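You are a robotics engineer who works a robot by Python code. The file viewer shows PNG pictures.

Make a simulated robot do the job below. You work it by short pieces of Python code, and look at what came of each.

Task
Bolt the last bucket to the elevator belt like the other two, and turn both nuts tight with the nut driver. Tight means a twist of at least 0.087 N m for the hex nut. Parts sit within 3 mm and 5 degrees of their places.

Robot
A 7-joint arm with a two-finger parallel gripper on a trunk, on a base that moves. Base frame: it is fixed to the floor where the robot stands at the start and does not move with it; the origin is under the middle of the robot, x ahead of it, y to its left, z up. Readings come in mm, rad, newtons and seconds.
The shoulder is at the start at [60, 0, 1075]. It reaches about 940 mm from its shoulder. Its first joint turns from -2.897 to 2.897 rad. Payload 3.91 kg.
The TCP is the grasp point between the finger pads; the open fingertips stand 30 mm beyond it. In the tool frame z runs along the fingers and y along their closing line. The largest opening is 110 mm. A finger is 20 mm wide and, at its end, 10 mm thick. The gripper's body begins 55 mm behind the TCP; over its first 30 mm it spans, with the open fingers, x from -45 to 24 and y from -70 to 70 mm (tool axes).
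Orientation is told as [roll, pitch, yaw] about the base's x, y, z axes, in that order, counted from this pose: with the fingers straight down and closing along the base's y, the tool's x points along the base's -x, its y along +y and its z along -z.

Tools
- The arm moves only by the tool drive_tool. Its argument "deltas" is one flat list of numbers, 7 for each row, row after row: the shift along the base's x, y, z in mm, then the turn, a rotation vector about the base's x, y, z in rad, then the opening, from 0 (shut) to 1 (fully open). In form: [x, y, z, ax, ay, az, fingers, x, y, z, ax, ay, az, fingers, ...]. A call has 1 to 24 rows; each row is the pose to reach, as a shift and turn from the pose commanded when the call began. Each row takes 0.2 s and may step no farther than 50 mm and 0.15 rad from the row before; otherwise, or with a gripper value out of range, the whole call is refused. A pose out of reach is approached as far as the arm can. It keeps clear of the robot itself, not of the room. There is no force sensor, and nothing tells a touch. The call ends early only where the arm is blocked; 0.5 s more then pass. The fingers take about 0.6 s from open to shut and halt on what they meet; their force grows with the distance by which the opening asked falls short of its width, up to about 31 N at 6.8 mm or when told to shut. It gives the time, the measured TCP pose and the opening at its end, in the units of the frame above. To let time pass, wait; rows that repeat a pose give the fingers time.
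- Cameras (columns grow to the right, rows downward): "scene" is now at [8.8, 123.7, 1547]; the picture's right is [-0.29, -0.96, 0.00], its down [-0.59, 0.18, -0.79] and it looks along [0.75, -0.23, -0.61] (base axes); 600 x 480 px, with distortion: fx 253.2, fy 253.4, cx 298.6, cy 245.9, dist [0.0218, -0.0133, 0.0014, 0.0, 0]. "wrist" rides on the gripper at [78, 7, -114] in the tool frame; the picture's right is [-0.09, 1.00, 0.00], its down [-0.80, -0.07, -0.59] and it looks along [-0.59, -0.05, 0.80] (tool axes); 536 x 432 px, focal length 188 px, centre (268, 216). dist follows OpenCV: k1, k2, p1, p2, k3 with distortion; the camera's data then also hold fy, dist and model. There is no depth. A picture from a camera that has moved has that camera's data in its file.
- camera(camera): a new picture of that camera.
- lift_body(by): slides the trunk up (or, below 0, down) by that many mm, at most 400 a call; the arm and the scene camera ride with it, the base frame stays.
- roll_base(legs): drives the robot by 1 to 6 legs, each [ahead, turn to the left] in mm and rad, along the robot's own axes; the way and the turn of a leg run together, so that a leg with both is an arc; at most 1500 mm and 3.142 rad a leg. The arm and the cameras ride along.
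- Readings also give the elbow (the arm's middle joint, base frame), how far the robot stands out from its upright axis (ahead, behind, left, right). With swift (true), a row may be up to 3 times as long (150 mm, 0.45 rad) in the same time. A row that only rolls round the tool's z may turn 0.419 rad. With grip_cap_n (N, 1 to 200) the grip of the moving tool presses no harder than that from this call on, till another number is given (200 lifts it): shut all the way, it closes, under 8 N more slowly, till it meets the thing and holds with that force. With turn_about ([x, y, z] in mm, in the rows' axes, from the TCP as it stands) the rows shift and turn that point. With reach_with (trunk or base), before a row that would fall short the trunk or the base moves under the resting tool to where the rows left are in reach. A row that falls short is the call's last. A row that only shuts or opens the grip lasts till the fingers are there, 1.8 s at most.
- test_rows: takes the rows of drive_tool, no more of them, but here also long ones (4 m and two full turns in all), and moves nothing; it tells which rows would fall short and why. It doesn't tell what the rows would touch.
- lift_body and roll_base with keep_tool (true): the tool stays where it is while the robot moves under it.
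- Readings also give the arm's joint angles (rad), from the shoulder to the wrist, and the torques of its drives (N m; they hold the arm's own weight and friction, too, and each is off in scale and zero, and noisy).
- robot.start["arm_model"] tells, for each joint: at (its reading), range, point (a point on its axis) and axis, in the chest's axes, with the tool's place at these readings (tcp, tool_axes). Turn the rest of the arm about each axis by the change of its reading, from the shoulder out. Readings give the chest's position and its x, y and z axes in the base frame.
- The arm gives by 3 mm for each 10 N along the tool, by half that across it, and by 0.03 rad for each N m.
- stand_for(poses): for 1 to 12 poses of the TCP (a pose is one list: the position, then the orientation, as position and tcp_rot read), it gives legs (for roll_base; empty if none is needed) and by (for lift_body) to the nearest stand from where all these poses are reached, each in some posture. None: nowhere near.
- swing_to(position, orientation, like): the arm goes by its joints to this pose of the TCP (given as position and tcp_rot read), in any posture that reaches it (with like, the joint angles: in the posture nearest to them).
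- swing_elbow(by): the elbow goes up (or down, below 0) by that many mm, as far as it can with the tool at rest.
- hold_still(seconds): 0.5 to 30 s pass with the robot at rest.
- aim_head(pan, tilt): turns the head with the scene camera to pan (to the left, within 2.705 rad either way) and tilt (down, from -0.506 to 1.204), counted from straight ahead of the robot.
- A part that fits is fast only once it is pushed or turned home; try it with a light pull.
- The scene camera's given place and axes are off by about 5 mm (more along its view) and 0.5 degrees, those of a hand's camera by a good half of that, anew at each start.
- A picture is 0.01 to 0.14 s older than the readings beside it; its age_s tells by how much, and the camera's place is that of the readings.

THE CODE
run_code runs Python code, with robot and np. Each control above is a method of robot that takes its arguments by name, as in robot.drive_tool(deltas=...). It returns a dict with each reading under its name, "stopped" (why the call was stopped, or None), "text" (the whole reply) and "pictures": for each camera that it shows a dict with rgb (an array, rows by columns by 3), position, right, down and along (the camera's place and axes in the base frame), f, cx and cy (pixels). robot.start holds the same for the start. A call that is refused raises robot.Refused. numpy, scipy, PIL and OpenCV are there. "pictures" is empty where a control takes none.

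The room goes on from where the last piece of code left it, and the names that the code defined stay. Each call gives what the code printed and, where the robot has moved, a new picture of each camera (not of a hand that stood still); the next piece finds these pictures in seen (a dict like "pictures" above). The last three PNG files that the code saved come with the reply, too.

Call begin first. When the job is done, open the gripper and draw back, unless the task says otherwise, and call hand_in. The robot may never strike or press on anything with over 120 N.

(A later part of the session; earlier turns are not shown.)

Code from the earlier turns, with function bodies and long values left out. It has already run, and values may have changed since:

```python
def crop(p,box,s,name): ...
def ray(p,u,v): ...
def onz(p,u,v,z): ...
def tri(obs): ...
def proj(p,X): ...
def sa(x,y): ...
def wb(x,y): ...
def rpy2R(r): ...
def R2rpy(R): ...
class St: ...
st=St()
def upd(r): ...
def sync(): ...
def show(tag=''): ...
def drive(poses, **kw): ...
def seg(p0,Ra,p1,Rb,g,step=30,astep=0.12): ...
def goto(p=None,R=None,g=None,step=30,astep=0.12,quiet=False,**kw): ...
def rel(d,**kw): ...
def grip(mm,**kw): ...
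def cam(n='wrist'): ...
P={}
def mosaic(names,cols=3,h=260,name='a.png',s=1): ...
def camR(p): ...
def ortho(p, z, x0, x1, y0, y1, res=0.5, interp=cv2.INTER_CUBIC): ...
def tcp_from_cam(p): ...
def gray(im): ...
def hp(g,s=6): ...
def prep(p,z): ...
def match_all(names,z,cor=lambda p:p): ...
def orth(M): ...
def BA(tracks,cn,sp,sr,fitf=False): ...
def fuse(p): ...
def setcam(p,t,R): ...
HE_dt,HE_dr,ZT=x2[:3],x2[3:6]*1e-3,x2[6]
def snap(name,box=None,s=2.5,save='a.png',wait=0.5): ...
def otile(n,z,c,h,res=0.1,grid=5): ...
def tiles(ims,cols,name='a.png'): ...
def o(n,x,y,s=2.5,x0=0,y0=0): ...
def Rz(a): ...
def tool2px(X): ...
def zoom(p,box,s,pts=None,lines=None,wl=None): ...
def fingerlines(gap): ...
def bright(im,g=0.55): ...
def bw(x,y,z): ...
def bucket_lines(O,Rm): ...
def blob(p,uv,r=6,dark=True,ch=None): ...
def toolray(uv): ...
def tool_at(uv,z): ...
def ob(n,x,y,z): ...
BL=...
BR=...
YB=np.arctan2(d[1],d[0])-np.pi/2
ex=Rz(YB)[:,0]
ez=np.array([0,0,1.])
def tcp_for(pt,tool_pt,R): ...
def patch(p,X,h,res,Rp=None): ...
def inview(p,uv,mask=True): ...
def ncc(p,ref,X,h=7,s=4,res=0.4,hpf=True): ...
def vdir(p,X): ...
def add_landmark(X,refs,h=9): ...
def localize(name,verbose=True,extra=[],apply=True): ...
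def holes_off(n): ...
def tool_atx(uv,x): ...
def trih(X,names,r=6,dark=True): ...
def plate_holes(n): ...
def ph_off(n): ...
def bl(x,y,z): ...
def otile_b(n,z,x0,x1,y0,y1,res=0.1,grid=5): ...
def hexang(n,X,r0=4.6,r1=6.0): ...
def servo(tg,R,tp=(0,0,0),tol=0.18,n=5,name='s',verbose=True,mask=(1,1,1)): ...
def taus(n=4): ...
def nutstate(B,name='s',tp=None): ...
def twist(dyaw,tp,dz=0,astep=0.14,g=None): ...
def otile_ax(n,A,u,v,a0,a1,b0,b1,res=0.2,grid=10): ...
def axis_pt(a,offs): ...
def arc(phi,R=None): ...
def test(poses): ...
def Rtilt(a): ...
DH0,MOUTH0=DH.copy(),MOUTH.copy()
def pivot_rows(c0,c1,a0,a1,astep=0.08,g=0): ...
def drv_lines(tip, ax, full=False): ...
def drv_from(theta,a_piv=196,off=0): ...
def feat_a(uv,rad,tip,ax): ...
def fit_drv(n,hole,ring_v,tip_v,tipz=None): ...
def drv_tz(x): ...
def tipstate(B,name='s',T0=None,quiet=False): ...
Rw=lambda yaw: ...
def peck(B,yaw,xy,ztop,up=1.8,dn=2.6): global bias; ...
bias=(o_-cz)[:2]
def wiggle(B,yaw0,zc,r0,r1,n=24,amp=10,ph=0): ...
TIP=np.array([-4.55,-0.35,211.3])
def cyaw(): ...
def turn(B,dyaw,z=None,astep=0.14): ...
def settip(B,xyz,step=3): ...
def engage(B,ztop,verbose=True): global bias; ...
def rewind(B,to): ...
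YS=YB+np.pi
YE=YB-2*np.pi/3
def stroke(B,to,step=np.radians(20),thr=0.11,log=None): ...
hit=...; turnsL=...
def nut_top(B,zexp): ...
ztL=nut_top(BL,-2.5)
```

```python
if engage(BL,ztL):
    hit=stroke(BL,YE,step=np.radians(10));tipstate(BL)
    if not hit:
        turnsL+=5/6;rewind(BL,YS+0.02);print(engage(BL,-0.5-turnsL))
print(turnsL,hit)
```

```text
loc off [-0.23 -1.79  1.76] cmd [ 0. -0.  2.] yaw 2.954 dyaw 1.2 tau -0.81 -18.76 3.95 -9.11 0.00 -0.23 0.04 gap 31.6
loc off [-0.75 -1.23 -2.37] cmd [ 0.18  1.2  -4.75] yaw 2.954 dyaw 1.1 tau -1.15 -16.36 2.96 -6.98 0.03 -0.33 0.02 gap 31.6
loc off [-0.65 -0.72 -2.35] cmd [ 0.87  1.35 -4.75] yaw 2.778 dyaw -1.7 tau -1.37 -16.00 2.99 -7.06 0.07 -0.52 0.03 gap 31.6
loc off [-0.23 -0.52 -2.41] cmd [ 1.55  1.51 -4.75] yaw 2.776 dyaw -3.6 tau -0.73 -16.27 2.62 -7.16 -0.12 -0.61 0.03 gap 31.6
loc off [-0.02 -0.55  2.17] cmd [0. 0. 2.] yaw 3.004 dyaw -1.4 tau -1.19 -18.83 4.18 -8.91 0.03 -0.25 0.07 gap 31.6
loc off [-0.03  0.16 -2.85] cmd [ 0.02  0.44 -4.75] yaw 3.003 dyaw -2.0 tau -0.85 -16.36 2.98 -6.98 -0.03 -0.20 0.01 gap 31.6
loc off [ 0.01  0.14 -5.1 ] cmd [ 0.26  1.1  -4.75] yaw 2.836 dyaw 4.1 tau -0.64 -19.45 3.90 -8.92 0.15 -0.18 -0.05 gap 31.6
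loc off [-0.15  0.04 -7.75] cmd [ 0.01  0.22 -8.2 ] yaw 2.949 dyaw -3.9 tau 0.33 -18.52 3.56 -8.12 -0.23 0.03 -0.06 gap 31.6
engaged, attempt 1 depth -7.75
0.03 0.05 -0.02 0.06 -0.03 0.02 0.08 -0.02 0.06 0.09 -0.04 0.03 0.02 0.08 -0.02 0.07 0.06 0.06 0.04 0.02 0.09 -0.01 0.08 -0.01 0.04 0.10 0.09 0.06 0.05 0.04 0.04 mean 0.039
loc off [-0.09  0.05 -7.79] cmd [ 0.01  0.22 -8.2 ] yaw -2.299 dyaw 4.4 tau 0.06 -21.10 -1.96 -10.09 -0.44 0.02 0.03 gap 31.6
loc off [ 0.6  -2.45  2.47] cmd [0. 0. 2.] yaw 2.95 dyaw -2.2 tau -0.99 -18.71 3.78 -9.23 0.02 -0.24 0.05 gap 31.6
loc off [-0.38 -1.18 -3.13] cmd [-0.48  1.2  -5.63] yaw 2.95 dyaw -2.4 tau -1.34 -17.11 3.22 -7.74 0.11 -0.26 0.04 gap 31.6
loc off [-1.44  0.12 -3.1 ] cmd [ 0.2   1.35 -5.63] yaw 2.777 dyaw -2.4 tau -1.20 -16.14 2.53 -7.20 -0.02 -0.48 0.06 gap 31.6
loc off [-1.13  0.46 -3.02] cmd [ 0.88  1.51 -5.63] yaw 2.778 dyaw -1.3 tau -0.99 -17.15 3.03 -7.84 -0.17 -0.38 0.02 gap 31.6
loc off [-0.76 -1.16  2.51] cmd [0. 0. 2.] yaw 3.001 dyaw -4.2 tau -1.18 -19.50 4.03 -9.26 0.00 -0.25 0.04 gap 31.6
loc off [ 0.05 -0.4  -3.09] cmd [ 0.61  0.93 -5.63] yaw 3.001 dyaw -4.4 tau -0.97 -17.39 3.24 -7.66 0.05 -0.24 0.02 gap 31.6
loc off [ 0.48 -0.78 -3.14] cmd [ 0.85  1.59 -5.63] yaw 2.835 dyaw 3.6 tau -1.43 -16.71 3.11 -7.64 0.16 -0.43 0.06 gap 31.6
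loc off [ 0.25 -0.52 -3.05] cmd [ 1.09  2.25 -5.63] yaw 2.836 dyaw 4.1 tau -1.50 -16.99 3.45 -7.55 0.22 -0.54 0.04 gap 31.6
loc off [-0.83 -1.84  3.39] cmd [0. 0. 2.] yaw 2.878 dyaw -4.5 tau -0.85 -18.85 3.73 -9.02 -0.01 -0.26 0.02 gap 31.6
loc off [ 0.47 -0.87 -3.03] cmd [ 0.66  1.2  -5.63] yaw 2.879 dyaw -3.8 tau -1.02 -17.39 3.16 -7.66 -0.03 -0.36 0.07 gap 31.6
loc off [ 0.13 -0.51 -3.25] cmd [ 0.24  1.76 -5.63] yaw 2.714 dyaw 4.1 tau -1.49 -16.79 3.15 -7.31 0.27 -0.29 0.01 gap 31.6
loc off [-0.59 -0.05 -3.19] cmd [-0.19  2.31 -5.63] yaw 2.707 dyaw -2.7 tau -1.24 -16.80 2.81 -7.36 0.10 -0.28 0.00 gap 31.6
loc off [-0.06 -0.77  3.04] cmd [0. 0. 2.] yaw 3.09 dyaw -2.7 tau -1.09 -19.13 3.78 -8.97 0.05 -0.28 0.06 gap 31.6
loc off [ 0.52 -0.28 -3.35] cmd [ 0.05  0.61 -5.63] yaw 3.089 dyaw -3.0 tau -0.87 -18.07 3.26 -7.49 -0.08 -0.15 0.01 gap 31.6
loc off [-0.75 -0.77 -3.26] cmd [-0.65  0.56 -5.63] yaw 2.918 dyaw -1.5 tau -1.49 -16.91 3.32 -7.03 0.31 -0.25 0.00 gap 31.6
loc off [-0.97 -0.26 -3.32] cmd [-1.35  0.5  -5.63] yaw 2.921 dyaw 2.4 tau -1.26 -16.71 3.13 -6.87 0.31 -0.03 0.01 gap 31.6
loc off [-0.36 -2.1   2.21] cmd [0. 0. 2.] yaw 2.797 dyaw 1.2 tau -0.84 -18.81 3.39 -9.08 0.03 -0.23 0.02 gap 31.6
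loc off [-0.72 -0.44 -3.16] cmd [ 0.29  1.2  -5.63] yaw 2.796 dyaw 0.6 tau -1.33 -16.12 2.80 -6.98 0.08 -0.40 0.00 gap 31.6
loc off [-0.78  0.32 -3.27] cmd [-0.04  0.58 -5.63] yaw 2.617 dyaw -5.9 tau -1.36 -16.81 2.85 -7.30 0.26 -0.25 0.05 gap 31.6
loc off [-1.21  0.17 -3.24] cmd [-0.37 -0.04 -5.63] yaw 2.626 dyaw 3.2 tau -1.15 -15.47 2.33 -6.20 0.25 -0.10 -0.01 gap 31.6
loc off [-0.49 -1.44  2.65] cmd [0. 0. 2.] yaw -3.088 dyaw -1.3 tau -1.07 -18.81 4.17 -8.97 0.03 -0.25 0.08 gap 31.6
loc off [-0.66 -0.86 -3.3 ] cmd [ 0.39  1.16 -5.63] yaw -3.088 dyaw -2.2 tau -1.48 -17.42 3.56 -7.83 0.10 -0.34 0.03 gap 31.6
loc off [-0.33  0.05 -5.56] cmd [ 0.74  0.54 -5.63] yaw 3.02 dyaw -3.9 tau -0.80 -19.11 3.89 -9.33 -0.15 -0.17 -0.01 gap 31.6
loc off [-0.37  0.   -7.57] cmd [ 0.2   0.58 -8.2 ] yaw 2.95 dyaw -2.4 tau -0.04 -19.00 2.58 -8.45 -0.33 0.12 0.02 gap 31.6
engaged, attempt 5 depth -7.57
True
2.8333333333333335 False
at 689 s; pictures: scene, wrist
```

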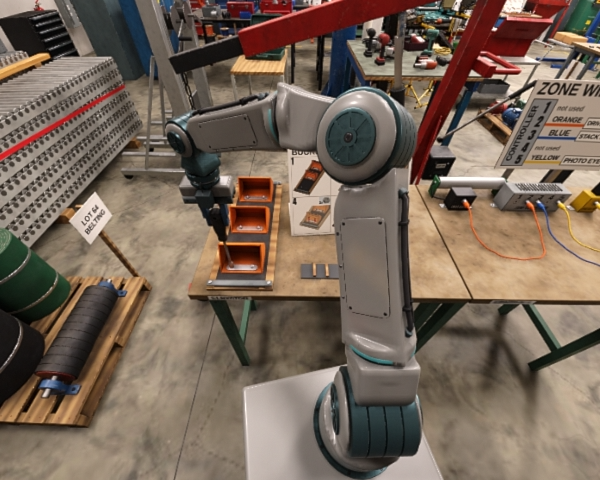

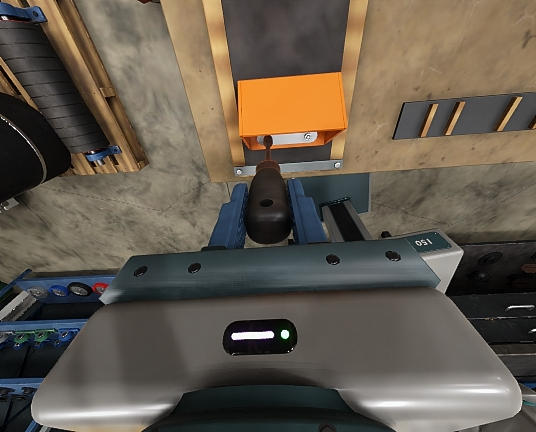

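```python
def stroke(B,to,step=np.radians(20),thr=0.10,log=None):
    out=[];hit=False
    while st.uy>to+1e-3:
        turn(B,-min(step,st.uy-to),astep=0.12);out.append(st.tau[6])
        if abs(st.tau[6]-0.03)>thr:
            t7=taus(4)[6];print('torque',out[-1],round(t7,3),'at yaw',round(st.uy,3))
            if abs(t7-0.03)>0.08: hit=True;break
    print(' '.join('%.2f'%x for x in out),'mean',np.mean(out).round(3));return hit
hit=stroke(BL,YE,step=np.radians(4));tipstate(BL);print(hit,st.uy,st.q)
```

```text
0.06 0.03 0.06 0.02 0.02 0.08 0.00 0.06 0.07 -0.03 0.07 0.00 0.06 -0.01 0.03 0.07 -0.04 0.03 0.07 0.05 -0.03 0.00 -0.01 0.06 0.05 0.01 0.07 0.09 0.07 0.06 0.01 0.03 0.03 -0.01 0.02 -0.03 0.00 -0.06 0.02 -0.02 -0.02 0.07 -0.02 -0.01 0.01 0.01 0.03 0.07 -0.03 0.10 0.02 0.00 0.04 0.01 0.04 0.01 0.03 -0.02 0.02 0.08 0.00 0.10 0.04 0.00 0.10 0.09 -0.01 -0.03 0.10 0.07 0.08 0.08 0.01 0.06 0.01 0.01 mean 0.029
loc off [-0.13  0.   -8.16] cmd [ 0.2   0.58 -8.2 ] yaw -2.303 dyaw 0.5 tau -1.21 -21.22 -1.24 -10.23 0.02 -0.32 0.00 gap 31.6
False -2.303418045199461 [-0.56   0.41  -0.115  1.576  0.049  1.159  2.74 ]
at 748 s; pictures: scene, wrist
```

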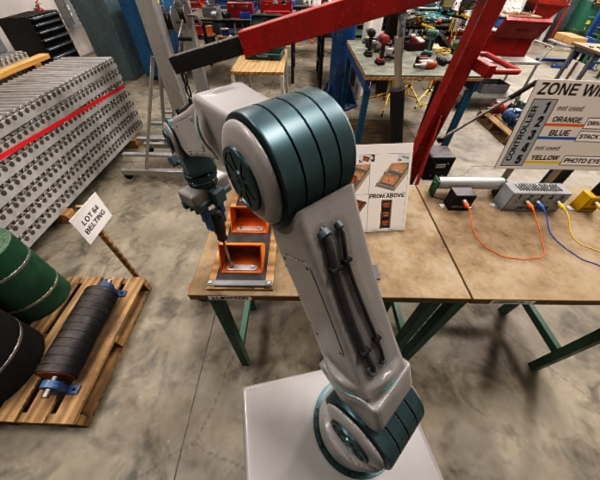

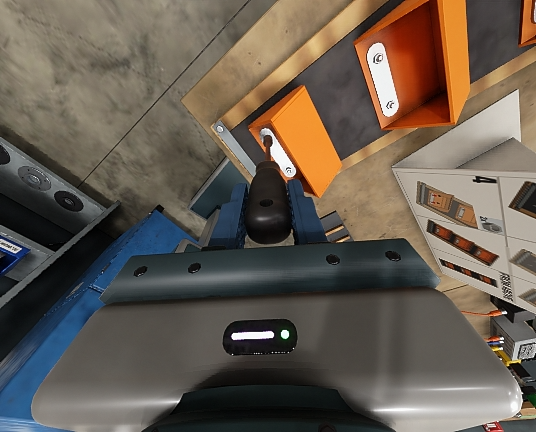

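```python
def engage(B,ztop,maxn=30,b0=None):
    y0=st.uy;yaws=[0,3,-3,6,-6,9,-9,13,-13,17,-17,21,-21,25,-25,30];yi=0;good=0
    cur=st.cp+st.cR@TIP-B
    goto(tcp_for(B+ez*2.0,TIP,Rw(y0)),Rw(y0),step=3,quiet=True)
    settip(B,[0,0,ztop+1.8]);o_,cz=tipstate(B,quiet=True);b=(o_-cz)[:2]*0.7;log=[]
    for k in range(maxn):
        R=Rw(y0+np.radians(yaws[yi%len(yaws)]));cur=st.cp+st.cR@TIP-B
        rows=[(tcp_for(B+np.array([cur[0],cur[1],ztop+1.6]),TIP,st.cR),st.cR,0)]*2
        rows+=seg(rows[0][0],st.cR,tcp_for(B+np.r_[-b,ztop+1.6],TIP,R),R,0,astep=0.1)
        rows+=[rows[-1]]+[(tcp_for(B+np.r_[-b,z],TIP,R),R,0) for z in np.linspace(ztop+1.6,ztop-2.4,4)[1:]]
        drive(rows);o_,cz=tipstate(B,quiet=True);log.append('%d:(%.2f %.2f %.2f)'%(yaws[yi%len(yaws)],*o_))
        if o_[2]<ztop-0.9:
            st.uy=y0+np.radians(yaws[yi%len(yaws)])
            settip(B,np.r_[-b*0.7,-8.2],step=1.5);o_,cz=tipstate(B,quiet=True)
            print(' '.join(log),'-> depth',o_.round(2));return o_[2]<-6.8
        b=b+0.55*o_[:2]
        if np.hypot(*o_[:2])<0.45: yi+=1
    print(' '.join(log),'FAILED');settip(B,np.r_[-b,2]);return False
turnsL+=5/6;rewind(BL,YS+0.02)
if engage(BL,-4.1):
    hit=stroke(BL,YE,step=np.radians(4));tipstate(BL);print(hit,st.uy,st.q)
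```

```text
0:(-0.23 -0.61 -4.15) 0:(-0.09 0.04 -6.56) -> depth [-0.22 -0.01 -8.55]
torque 0.14 0.042 at yaw 0.719
torque 0.16 0.068 at yaw 0.509
torque 0.18 0.045 at yaw 0.439
torque 0.21 0.06 at yaw 0.369
torque 0.18 0.048 at yaw 0.16
torque 0.17 0.085 at yaw 0.02
torque 0.25 0.098 at yaw -0.049
torque 0.16 0.105 at yaw -0.119
torque 0.27 0.08 at yaw -0.189
torque 0.21 0.082 at yaw -0.259
torque 0.22 0.098 at yaw -0.329
torque 0.22 0.058 at yaw -0.398
torque 0.31 0.108 at yaw -0.468
torque 0.19 0.06 at yaw -0.538
torque 0.29 0.073 at yaw -0.608
torque 0.31 0.15 at yaw -0.678
-0.02 0.01 0.04 -0.01 0.02 0.09 0.07 -0.02 0.02 0.04 0.04 0.03 0.04 0.01 -0.02 0.09 0.06 0.03 0.00 0.06 -0.02 0.00 -0.03 0.06 0.06 0.01 -0.04 0.04 0.05 -0.01 0.02 0.14 0.01 0.09 0.16 0.18 0.21 0.13 0.10 0.18 0.10 0.17 0.25 0.16 0.27 0.21 0.22 0.22 0.31 0.19 0.29 0.31 mean 0.089
loc off [ 0.14 -0.07 -8.06] cmd [ 0.58  0.7  -8.2 ] yaw -0.675 dyaw 2.3 tau -1.10 -20.74 -0.43 -10.65 0.03 -0.21 0.13 gap 31.6
True -0.6777151333646803 [-0.372  0.398  0.143  1.593 -0.061  1.159  1.206]
at 837 s; pictures: scene, wrist
```

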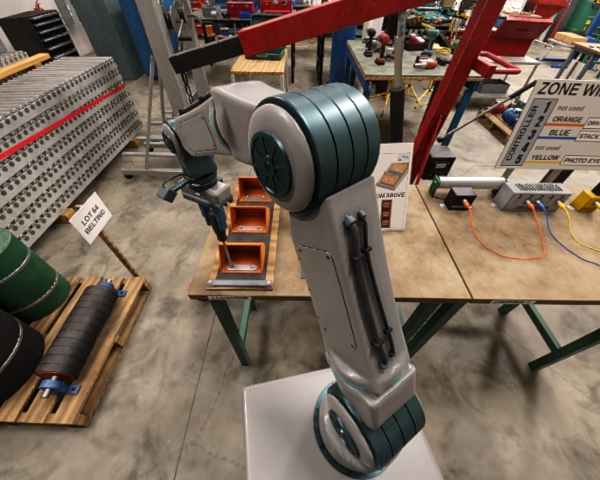

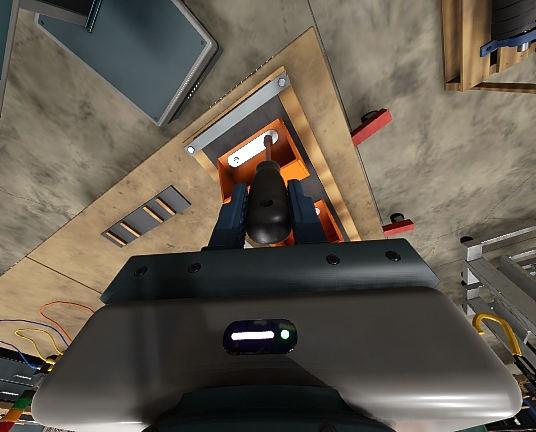

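```python
def slow(B,deg,n):
    out=[]
    for k in range(n):
        twist(-np.radians(deg),TIP,astep=np.radians(deg)/4+1e-6);st.uy-=np.radians(deg);out.append(st.tau[6])
    print('moving',' '.join('%.2f'%x for x in out),'mean',np.mean(out).round(3))
slow(BL,1.0,8)
o=[]
for k in range(8): upd(robot.hold_still(seconds=0.5));o.append(st.tau[6])
print('hold',o)
tipstate(BL,'e3');print(blob('e3',(265.8,202.5),9)[0])
```

```text
moving 0.21 0.21 0.15 0.19 0.13 0.15 0.23 0.24 mean 0.189
hold [np.float64(0.17), np.float64(0.08), np.float64(0.02), np.float64(0.02), np.float64(0.05), np.float64(0.08), np.float64(0.04), np.float64(0.13)]
loc off [ 0.17 -0.04 -7.02] cmd [ 0.58  0.7  -8.2 ] yaw -0.82 dyaw -2.2 tau -1.32 -20.51 -0.18 -10.22 0.27 -0.51 0.05 gap 31.6
[265.78197554 202.73898466]
at 851 s; pictures: scene, wrist
```

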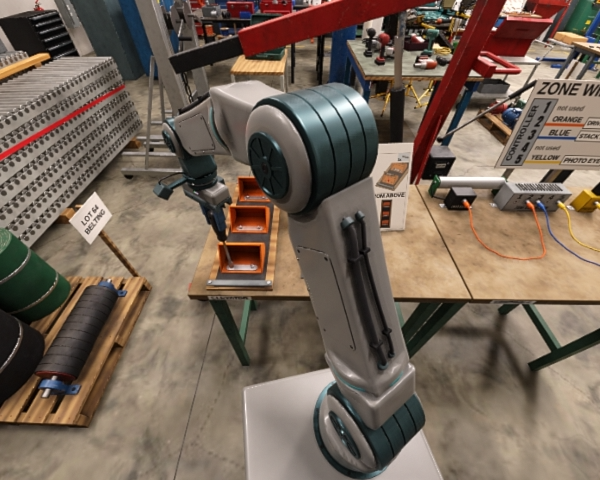

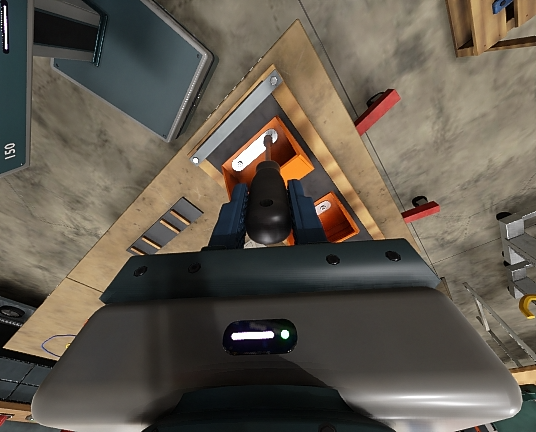

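```python
out=[]
for k in range(6):
    turn(BL,-np.radians(4),astep=0.12);out.append(st.tau[6])
    if st.tau[6]>0.6: break
print(out)
o=[]
for k in range(6): upd(robot.hold_still(seconds=0.5));o.append(float(st.tau[6]))
print('hold',o)
tipstate(BL,'e4');print(blob('e4',(265.8,202.5),9)[0],st.uy)
```

```text
[np.float64(0.33), np.float64(0.35), np.float64(0.34), np.float64(0.35), np.float64(0.3), np.float64(0.37)]
hold [0.16, -0.05, 0.04, 0.06, 0.09, 0.0]
loc off [ 0.15 -0.02 -6.87] cmd [ 0.58  0.7  -8.2 ] yaw -1.235 dyaw 1.5 tau -0.94 -20.86 -0.53 -11.21 0.08 -0.79 0.01 gap 31.6
[265.71094735 202.78572737] -1.2362204940028663
at 859 s; pictures: scene, wrist
```

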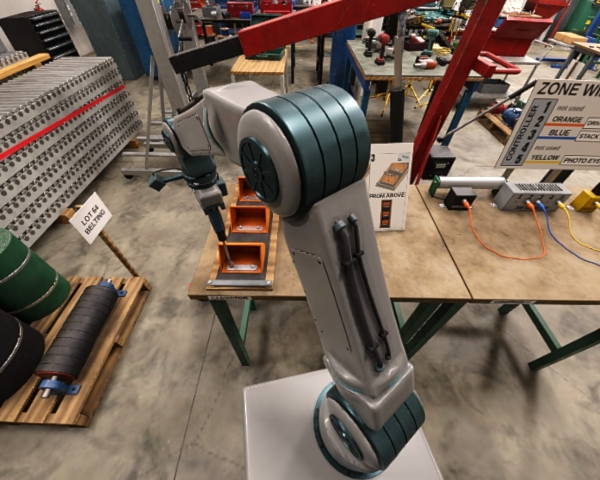

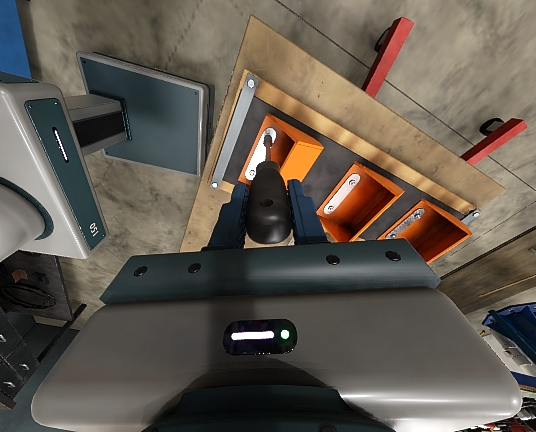

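```python
YL_final=st.uy
cur=st.cp+st.cR@TIP-BL;settip(BL,[cur[0],cur[1],10],step=2.5)
tipstate(BL)
settip(BR,[0,0,10],step=15)
turn(BR,YS+np.radians(7)-st.uy,astep=0.145)
ok=engage(BR,-0.95,maxn=45);print(ok,st.uy)
```

```text
loc off [ 0.2   0.57 10.61] cmd [ 0.58  0.7  10.  ] yaw -1.236 dyaw 0.7 tau -0.99 -20.29 -0.83 -9.95 0.03 -0.27 0.02 gap 31.6
0:(-0.08 -0.10 -1.25) 3:(-0.68 -0.69 -0.71) 3:(0.14 -1.04 -0.64) 3:(-0.04 -0.03 -1.46) -3:(-0.92 0.85 -0.70) -3:(0.27 0.54 -0.81) -3:(-0.12 -0.03 -1.25) 6:(0.51 -0.81 -0.85) 6:(-0.00 -0.08 -2.69) -> depth [-0.01 -0.12 -6.66]
False 3.1594625135427905
at 893 s; pictures: scene, wrist
```

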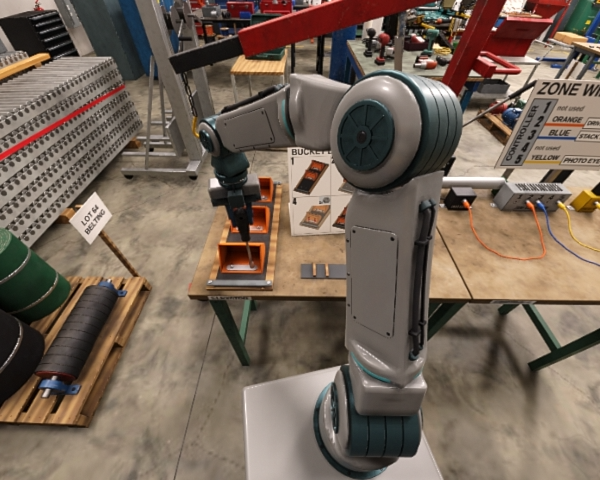

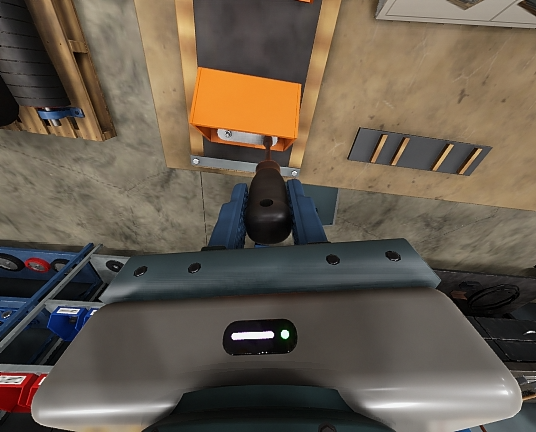

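```python
def eng(B,zt):
    engage(B,zt);p=P['s'];return (p['lt']+p['lR']@TIP-B)[2]<zt-2.5
ztR=-0.75
y0=st.uy;hit=stroke(BR,YE,step=np.radians(30));tipstate(BR);ztR-=(y0-st.uy)/(2*np.pi)
rewind(BR,YS+0.03)
if eng(BR,ztR):
    y0=st.uy;hit=stroke(BR,YE,step=np.radians(30));tipstate(BR);ztR-=(y0-st.uy)/(2*np.pi)
print(ztR,hit)
```

```text
0.00 0.03 -0.01 -0.05 0.02 0.00 -0.04 0.08 -0.03 0.00 -0.01 mean -0.001
loc off [-0.02  0.02 -8.92] cmd [ 0.19  0.74 -8.2 ] yaw -2.304 dyaw -0.7 tau -0.30 -18.78 -1.68 -9.45 0.07 -0.17 0.01 gap 31.6
0:(-0.24 -0.12 -3.51) -> depth [-0.22 -0.12 -8.05]
-0.02 0.06 0.02 0.01 0.01 0.05 0.00 -0.05 0.08 -0.01 -0.03 mean 0.011
loc off [-0.13  0.07 -7.7 ] cmd [-0.42  0.49 -8.2 ] yaw -2.304 dyaw -0.2 tau -0.17 -18.42 -2.30 -9.96 -0.45 -0.01 0.02 gap 31.6
-2.4575524260705346 False
at 940 s; pictures: scene, wrist
```

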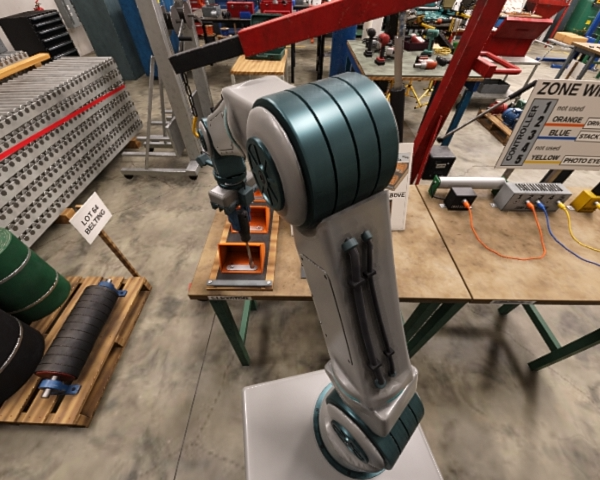

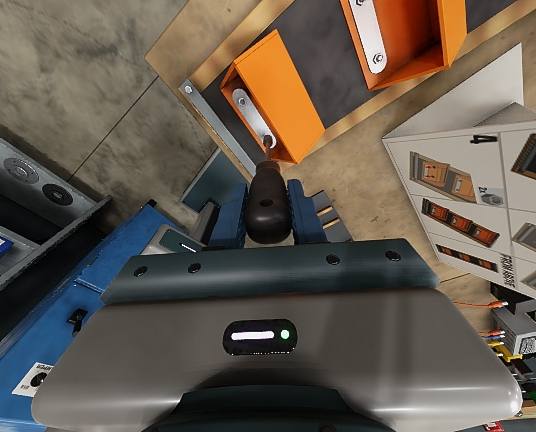

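```python
for stp in (20,12):
    rewind(BR,YS+0.03)
    if not eng(BR,ztR): break
    y0=st.uy;hit=stroke(BR,YE,step=np.radians(stp));tipstate(BR);ztR-=(y0-st.uy)/(2*np.pi)
    if hit: break
print(ztR,hit)
```

```text
0:(0.00 -1.03 -2.44) 0:(-0.02 -0.07 -4.05) -> depth [-0.07 -0.02 -7.62]
0.04 0.00 0.03 0.00 -0.01 0.08 0.05 0.01 0.07 0.01 -0.03 -0.02 -0.04 0.00 0.06 0.09 mean 0.021
loc off [-0.11  0.   -7.76] cmd [ 0.49  1.04 -8.2 ] yaw -2.303 dyaw 0.0 tau -1.00 -18.05 -1.74 -9.62 0.15 -0.63 0.00 gap 31.6
0:(-0.05 -0.08 -5.60) -> depth [-0.13 -0.08 -7.98]
0.01 0.07 0.12 -0.04 0.02 -0.02 -0.03 0.01 0.09 0.08 0.02 0.02 -0.01 -0.02 0.04 0.00 -0.02 0.07 0.04 -0.03 -0.02 -0.02 -0.02 -0.03 -0.02 -0.05 mean 0.01
loc off [-0.06 -0.01 -7.47] cmd [-0.05  0.15 -8.2 ] yaw -2.298 dyaw 5.2 tau 0.14 -17.54 -2.70 -8.75 -0.49 -0.07 0.00 gap 31.6
-4.133768389322714 False
at 1013 s; pictures: scene, wrist
```

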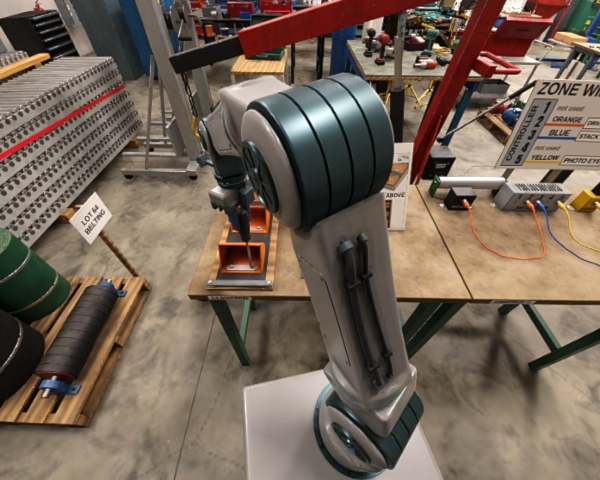

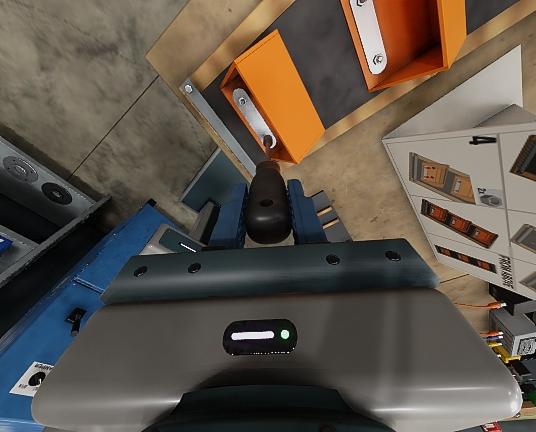

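```python
def tighten(B,to,goal=0.33):
    out=[]
    while st.uy>to+1e-3:
        turn(B,-min(np.radians(4),st.uy-to),astep=0.12);out.append(st.tau[6])
        if (len(out)>=4 and np.mean(out[-4:])>=goal) or out[-1]>0.6: break
    print(' '.join('%.2f'%x for x in out),'yaw',st.uy);return out
rewind(BR,YS+0.03)
if eng(BR,ztR):
    out=tighten(BR,YE);tipstate(BR,'e5');print(blob('e5',(265.8,202.5),9)[0])
```

```text
0:(-0.49 -0.63 -4.03) 0:(-1.14 -0.31 -4.06) 0:(-0.03 0.23 -4.78) 3:(-0.03 0.14 -5.70) -> depth [-0.25 -0.01 -7.75]
0.02 0.12 0.04 0.07 -0.11 -0.01 0.06 0.09 -0.04 0.05 0.08 0.03 -0.06 0.04 0.05 0.02 -0.01 0.06 0.02 0.06 -0.04 0.02 0.07 0.06 0.00 0.00 0.07 -0.04 0.10 0.08 0.00 0.04 0.05 0.00 0.11 0.01 0.09 0.12 0.13 0.10 0.12 0.17 0.13 0.14 0.19 0.21 0.21 0.23 0.21 0.25 0.24 0.24 0.24 0.29 0.21 0.31 0.24 0.28 0.33 0.30 0.29 0.37 0.39 yaw -1.3833001266823564
loc off [ 0.04 -0.02 -9.15] cmd [ 0.53  0.9  -8.2 ] yaw -1.379 dyaw 4.0 tau -1.26 -20.51 -1.70 -11.56 0.19 -0.26 0.18 gap 31.6
[265.70267612 203.01191751]
at 1076 s; pictures: scene, wrist
```

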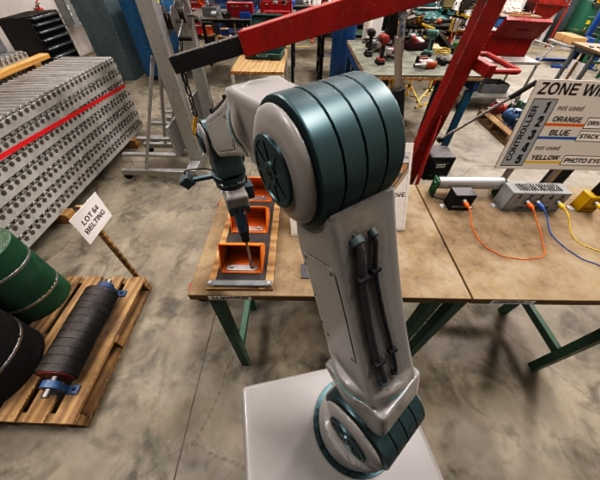

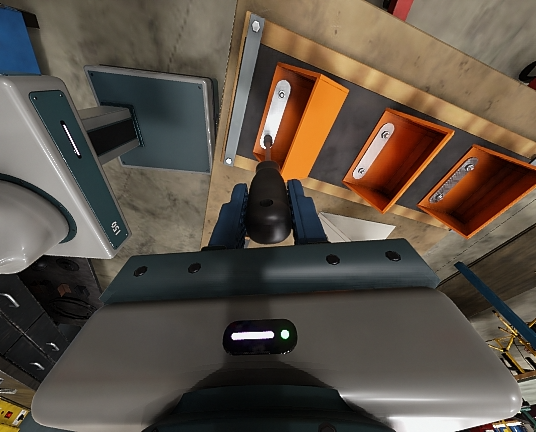

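```python
robot.hold_still(seconds=1.0)
YR_final=st.uy
cur=st.cp+st.cR@TIP-BR;settip(BR,[cur[0],cur[1],10],step=2.5)
settip(BL,[0,0,10],step=15)
turn(BL,YL_final+np.pi/3+0.04-st.uy,astep=0.145)
if eng(BL,-4.75):
    out=[]
    for k in range(5):
        turn(BL,-np.radians(4),astep=0.12);out.append(float(st.tau[6]))
        if sum(x>0.28 for x in out)>=2: break
    print(out,st.uy);tipstate(BL)
```

```text
0:(-0.31 0.68 -4.48) 0:(0.10 0.03 -5.73) -> depth [ 0.11  0.01 -6.64]
at 1091 s; pictures: scene, wrist
```

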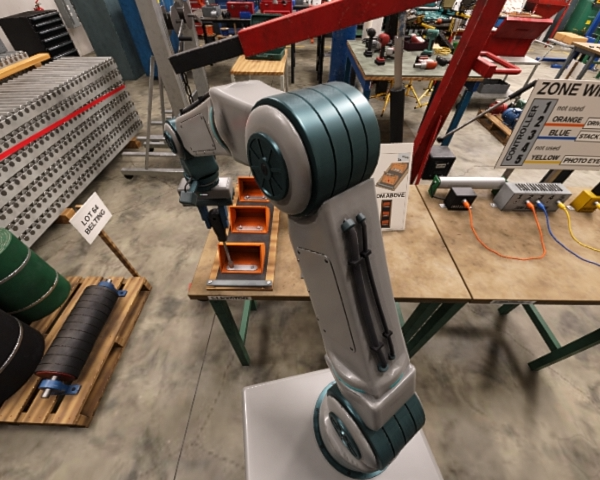

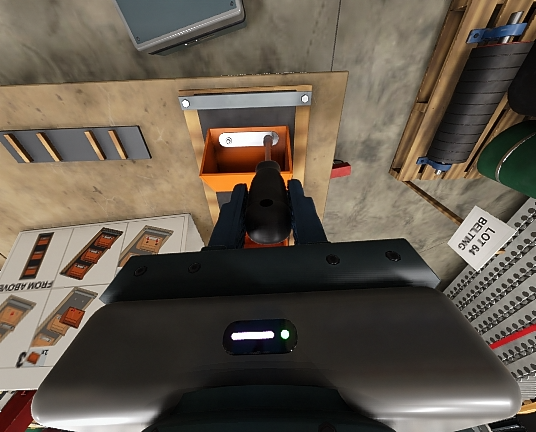

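```python
turn(BL,-np.radians(2));rel(-ez*0.8,quiet=True);o_,cz=tipstate(BL)
if o_[2]<-7.2:
    out=[]
    for k in range(5):
        turn(BL,-np.radians(4),astep=0.12);out.append(float(st.tau[6]))
        if sum(x>0.28 for x in out)>=2: break
    print(out,st.uy);tipstate(BL)
```

```text
loc off [ 0.22  0.05 -7.74] cmd [-0.15  0.24 -9.  ] yaw -0.184 dyaw 0.4 tau -1.42 -19.29 -0.40 -9.10 0.19 -0.19 0.05 gap 31.6
[0.26, 0.4, 0.39] -0.3933690380854747
loc off [ 0.26  0.02 -8.13] cmd [-0.15  0.24 -9.  ] yaw -0.389 dyaw 4.1 tau -0.47 -19.44 -0.91 -9.50 0.12 -0.25 0.31 gap 31.6
at 1095 s; pictures: scene, wrist
```

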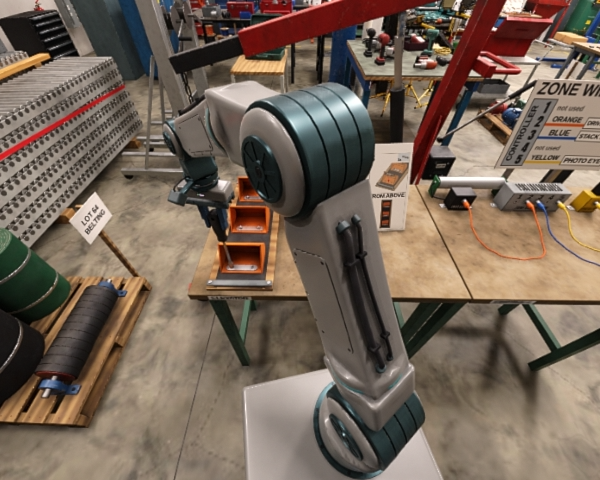

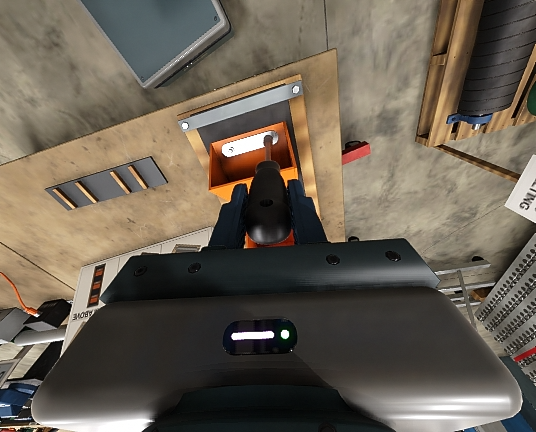

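```python
robot.hold_still(seconds=1.5)
cur=st.cp+st.cR@TIP-BL;settip(BL,[cur[0],cur[1],10],step=2.5)
settip(BL,list(-ex*15+ez*110),step=20)
du=(DH0-MOUTH0)/np.linalg.norm(DH0-MOUTH0);duh=np.array([du[0],du[1],0]);duh/=np.linalg.norm(duh);dv=np.cross(duh,ez)
YD=np.arctan2(duh[1],duh[0]);RD=rpy2R([0,0,YD])
twist(YD-st.uy,TIP);st.uy=YD
goto(tcp_for([760,-60,1000],TIP,RD),RD,step=25,quiet=True)
EP=np.array([MOUTH0[0],MOUTH0[1],ZT])-dv*1.5
RIM=TIP+np.array([-7,0,0])
goto(tcp_for(EP+ez*40,RIM,RD),step=25,quiet=True)
Ra=Rtilt(-0.3)
goto(tcp_for(EP+ez*5,RIM,Ra),Ra,step=10,astep=0.06)
T0=taus(3)
for k in range(9):
    rel(-ez*(3 if k==0 else 1),quiet=True);snap('s',save=None);p=localize('s',verbose=False);zr=(p['lt']+p['lR']@RIM)[2]-ZT;zc=(st.cp+st.cR@RIM)[2]-ZT;print(round(zc,2),round(zr,2),(st.tau-T0).round(2))
    if zr-zc>1.3 and zr<0.8:break
```

```text
t 1109.9 p [ 792.9 -126.2 1069.6] rot [0.0, 0.299, 1.229] gap 31.6 err [-0.  -0.9 -0.2] q [ 0.09  0.39 -0.06  1.72 -0.3   1.11 -1.23] stop None
2.0 2.01 [ 0.2  -0.29 -0.01 -0.02  0.03  0.    0.01]
1.0 1.5 [-0.13 -0.24  0.03 -0.02  0.    0.01  0.01]
0.0 0.35 [ 0.04  0.11 -0.12  0.22  0.04 -0.02  0.02]
-1.0 0.35 [-0.02  0.71  0.11  0.62  0.1   0.11  0.02]
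at 1115 s; pictures: scene, wrist
```

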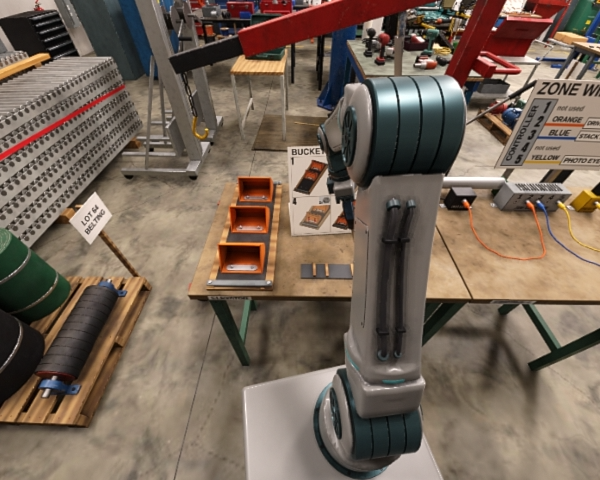

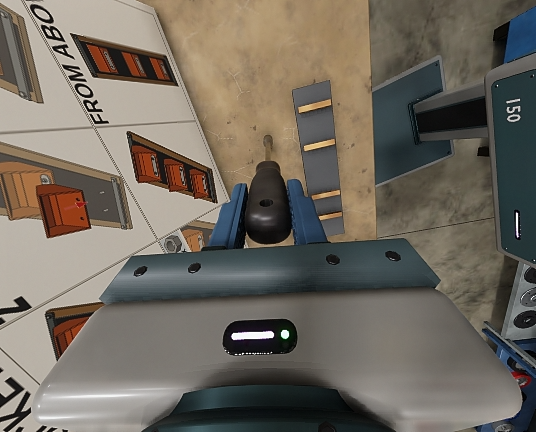

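```python
PV=np.array([-4.8,-0.2,14.0]);Lp=197.3
def piv(phi,dz=-1.0): return EP+Lp*(duh*np.sin(phi)+ez*np.cos(phi))+7*(-duh*np.cos(phi)+ez*np.sin(phi))+ez*dz
def lay(ph0,ph1,a0,a1,n=10,dz=-1.0):
    rows=[]
    for k in range(1,n+1):
        R=Rtilt(a0+(a1-a0)*k/n);rows.append((piv(ph0+(ph1-ph0)*k/n,dz)-R@PV,R,0))
    drive(rows);show();print(st.tau.round(2))
def drv_model(theta):
    d=np.array([np.sin(theta),0,np.cos(theta)]);return PV+d*Lp,-d
print(piv(0.3)-(st.cp+st.cR@PV))
grip(0,grip_cap_n=8)
ims=[]
for ph0,ph1,a0,a1 in((0.3,0.5,-0.3,-0.25),(0.5,0.7,-0.25,-0.15)):
    lay(ph0,ph1,a0,a1);snap('r',save=None);ims.append(bright(zoom('r',(200,0,340,250),3.5,lines=drv_lines(*drv_model(ph1+a1)))))
tiles(ims,2)
```

```text
[ 0.06186122 -0.27516346  0.07388005]
grip t 1116.0 p [ 793.  -125.9 1064.6] rot [-0.001, 0.302, 1.233] gap 31.8 err [ 0.1 -0.6  0.8] q [ 0.09  0.39 -0.06  1.73 -0.31  1.1  -1.23] stop None
 t 1118.5 p [ 805.5  -91.8 1050. ] rot [0.001, 0.253, 1.23] gap 31.9 err [ 0.5 -0.3  0.3] q [ 0.06  0.42 -0.03  1.71 -0.26  1.08 -1.19] stop None
[-2.700e-01 -1.864e+01 -1.250e+00 -7.890e+00 -1.600e-01 -3.300e-01
  1.000e-02]
 t 1121.2 p [ 815.4  -62.8 1030.9] rot [0.004, 0.154, 1.23] gap 32.0 err [-0.2 -1.3  2.4] q [ 0.08  0.45  0.01  1.73 -0.18  1.02 -1.2 ] stop None
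[ -1.16 -19.31  -1.19  -8.46  -0.04  -0.12   0.05]
at 1122 s; pictures: scene, wrist, a.png
```

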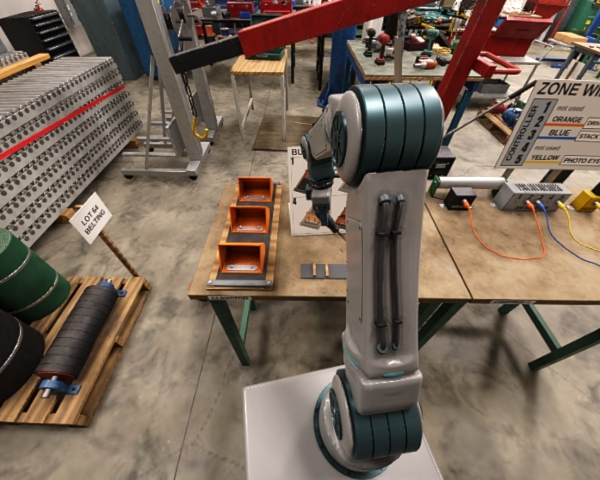

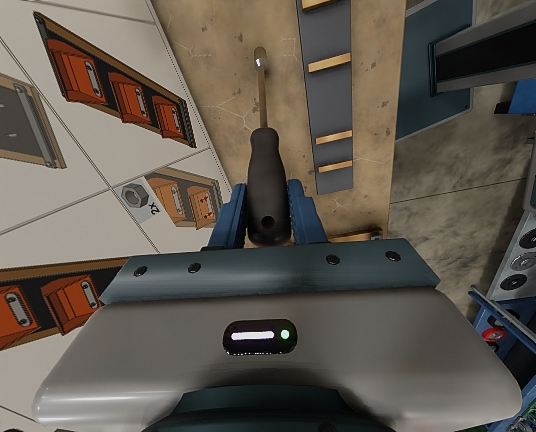

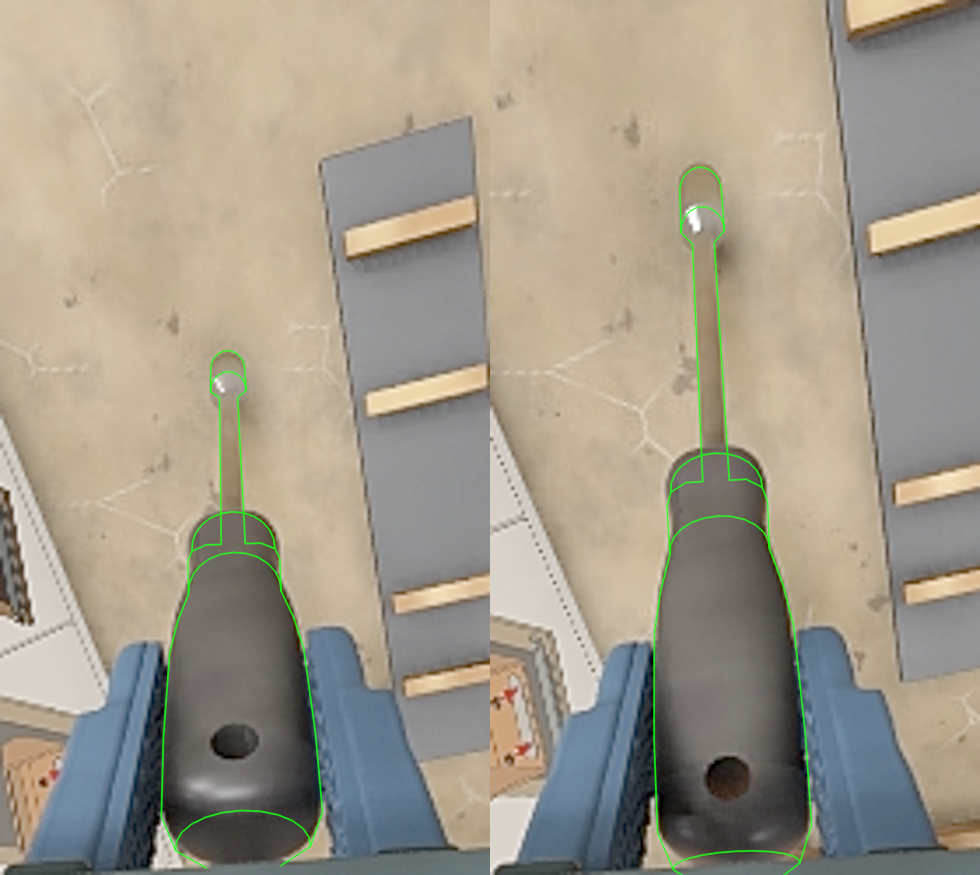

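```python
ims=[]
for ph0,ph1,a0,a1 in((0.7,0.95,-0.15,0),(0.95,1.2,0,0),(1.2,1.4,0,0)):
    lay(ph0,ph1,a0,a1);snap('r',save=None);ims.append(bright(zoom('r',(200,0,340,250),3.5,lines=drv_lines(*drv_model(ph1+a1)))))
tiles(ims,3);localize('r')
```

```text
t 1124.2 p [826.8 -30.7 993.9] rot [0.003, 0.007, 1.232] gap 32.0 err [0.3 0.1 1. ] q [ 0.09  0.5   0.04  1.76 -0.04  0.89 -1.26] stop None
[ -0.45 -19.89  -0.64  -8.07   0.08  -0.15  -0.03]
 t 1127.0 p [836.   -8.2 950.8] rot [0.002, 0.001, 1.233] gap 32.0 err [ 1.2 -0.9  0.3] q [ 0.05  0.58  0.05  1.76 -0.04  0.8  -1.22] stop None
[ -0.09 -22.24  -0.59  -7.73   0.13  -0.33   0.  ]
 t 1129.9 p [838.8   3.3 913.8] rot [0.002, 0.003, 1.233] gap 31.7 err [ 0.1 -0.6  0.9] q [ 0.03  0.65  0.05  1.77 -0.05  0.73 -1.19] stop None
[-4.200e-01 -2.243e+01 -2.800e-01 -6.950e+00  1.600e-01 -3.600e-01
  2.000e-02]
r n 101 corr [-0.22 -0.31 -0.16  0.65  0.48 -0.52] res 0.07 true-cmd [-0.08 -1.21  0.74] [-0.8  3.4  1.3]
at 1130 s; pictures: scene, wrist, a.png
```

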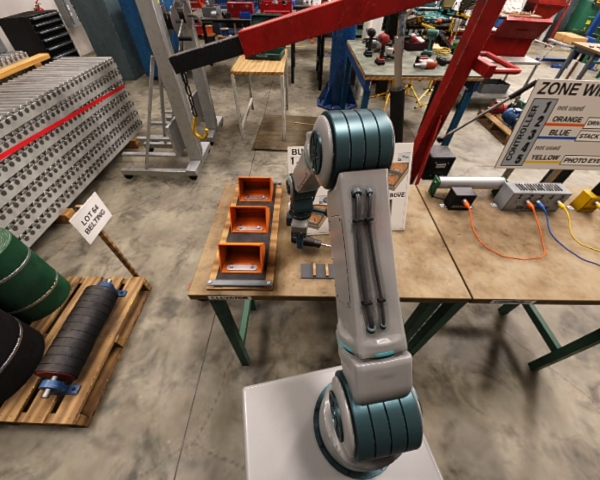

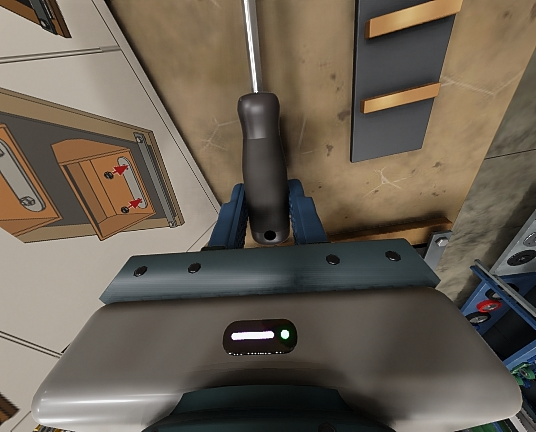

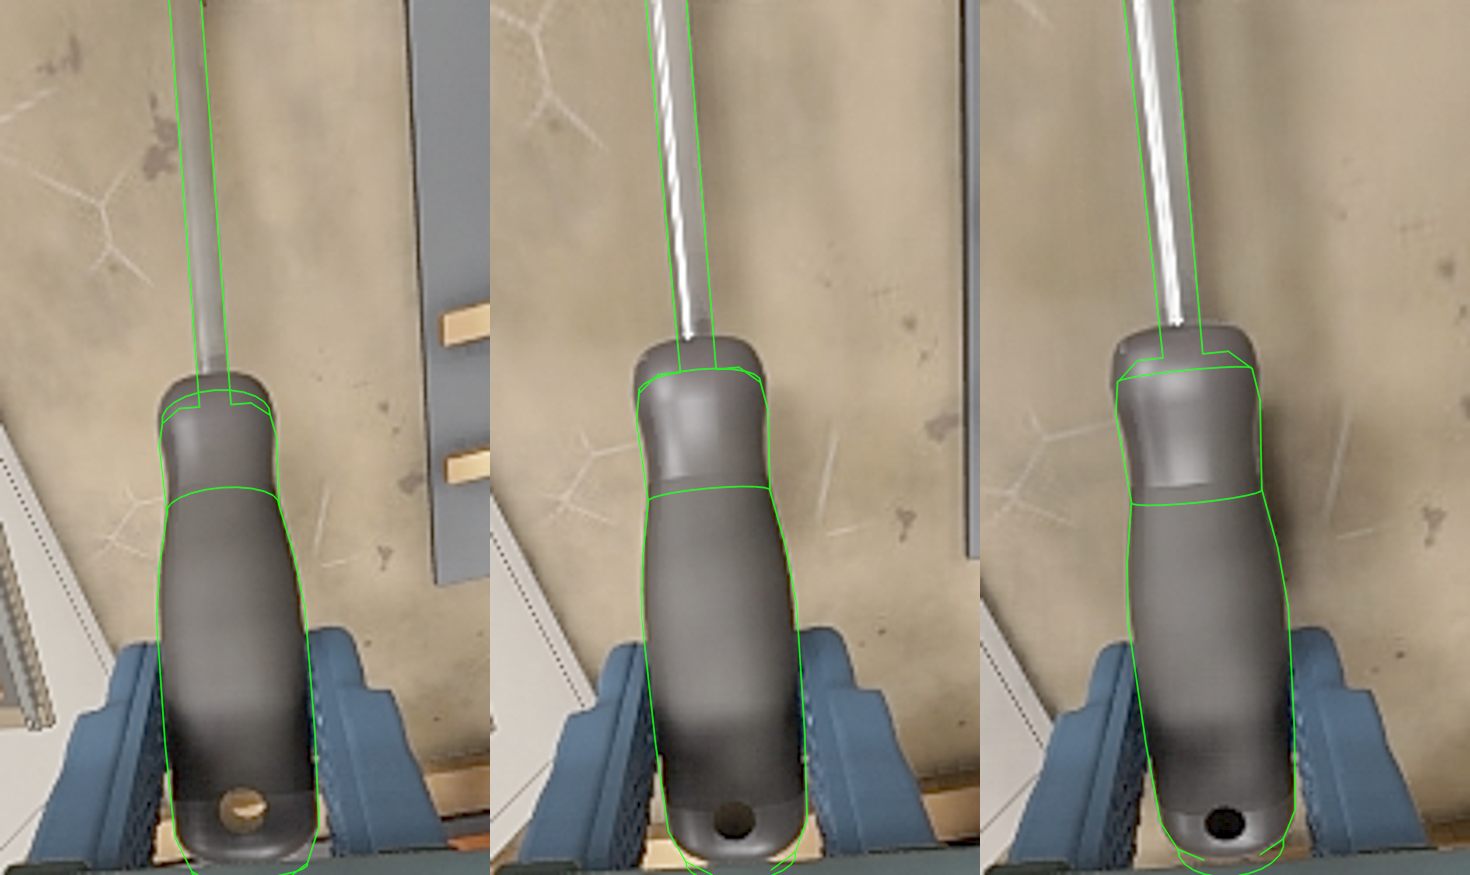

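```python
tg=piv(1.515,0)-RD@PV;print(tg)
tg[2]=893;goto(tg,step=4);print(st.tau)
tg[2]=890.3;goto(tg,step=1);print(st.tau)
grip(0,grip_cap_n=2);robot.hold_still(seconds=1.0)
grip(36);grip(44,grip_cap_n=200)
snap('r1',save=None,wait=1.0)
rel(ez*45,step=10,quiet=True);snap('r2',save=None,wait=1.5);p=localize('r2')
tiles([zoom(n,(190,0,350,250),3.5,lines=[proj(P[n],[MOUTH0,DH0+du*37])]) for n in('r1','r2')],2)
```

```text
[839.85021571   7.06023979 891.47541107]
 t 1132.0 p [839.7   6.6 891.9] rot [0.002, 0.003, 1.233] gap 31.7 err [-0.2 -0.5 -1.1] q [ 0.03  0.69  0.05  1.77 -0.05  0.69 -1.18] stop None
[ -0.32 -22.52  -0.28  -6.77   0.12  -0.34  -0.09]
 t 1132.9 p [840.1   5.6 890.2] rot [0.002, 0.003, 1.233] gap 31.7 err [ 0.2 -1.5 -0.1] q [ 0.02  0.69  0.05  1.77 -0.05  0.69 -1.18] stop None
[ -0.8  -22.46  -0.75  -7.16   0.08  -0.3    0.08]
grip t 1133.4 p [840.2   5.5 890.1] rot [0.003, -0.007, 1.232] gap 31.8 err [ 0.3 -1.6 -0.2] q [ 0.03  0.69  0.05  1.77 -0.04  0.68 -1.19] stop None
grip t 1135.0 p [840.3   5.7 890.1] rot [0.002, 0.003, 1.231] gap 35.9 err [ 0.4 -1.4 -0.2] q [ 0.02  0.69  0.04  1.77 -0.05  0.69 -1.18] stop None
grip t 1135.6 p [840.3   5.8 890.1] rot [0.002, 0.003, 1.231] gap 43.9 err [ 0.4 -1.3 -0.2] q [ 0.02  0.69  0.04  1.77 -0.05  0.69 -1.18] stop None
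r2 n 109 corr [-0.34 -0.62 -0.56  1.09  0.43  0.44] res 0.07 true-cmd [-0.34 -0.34 -0.05] [-1.9  3.2  1.1]
at 1140 s; pictures: scene, wrist, a.png
```

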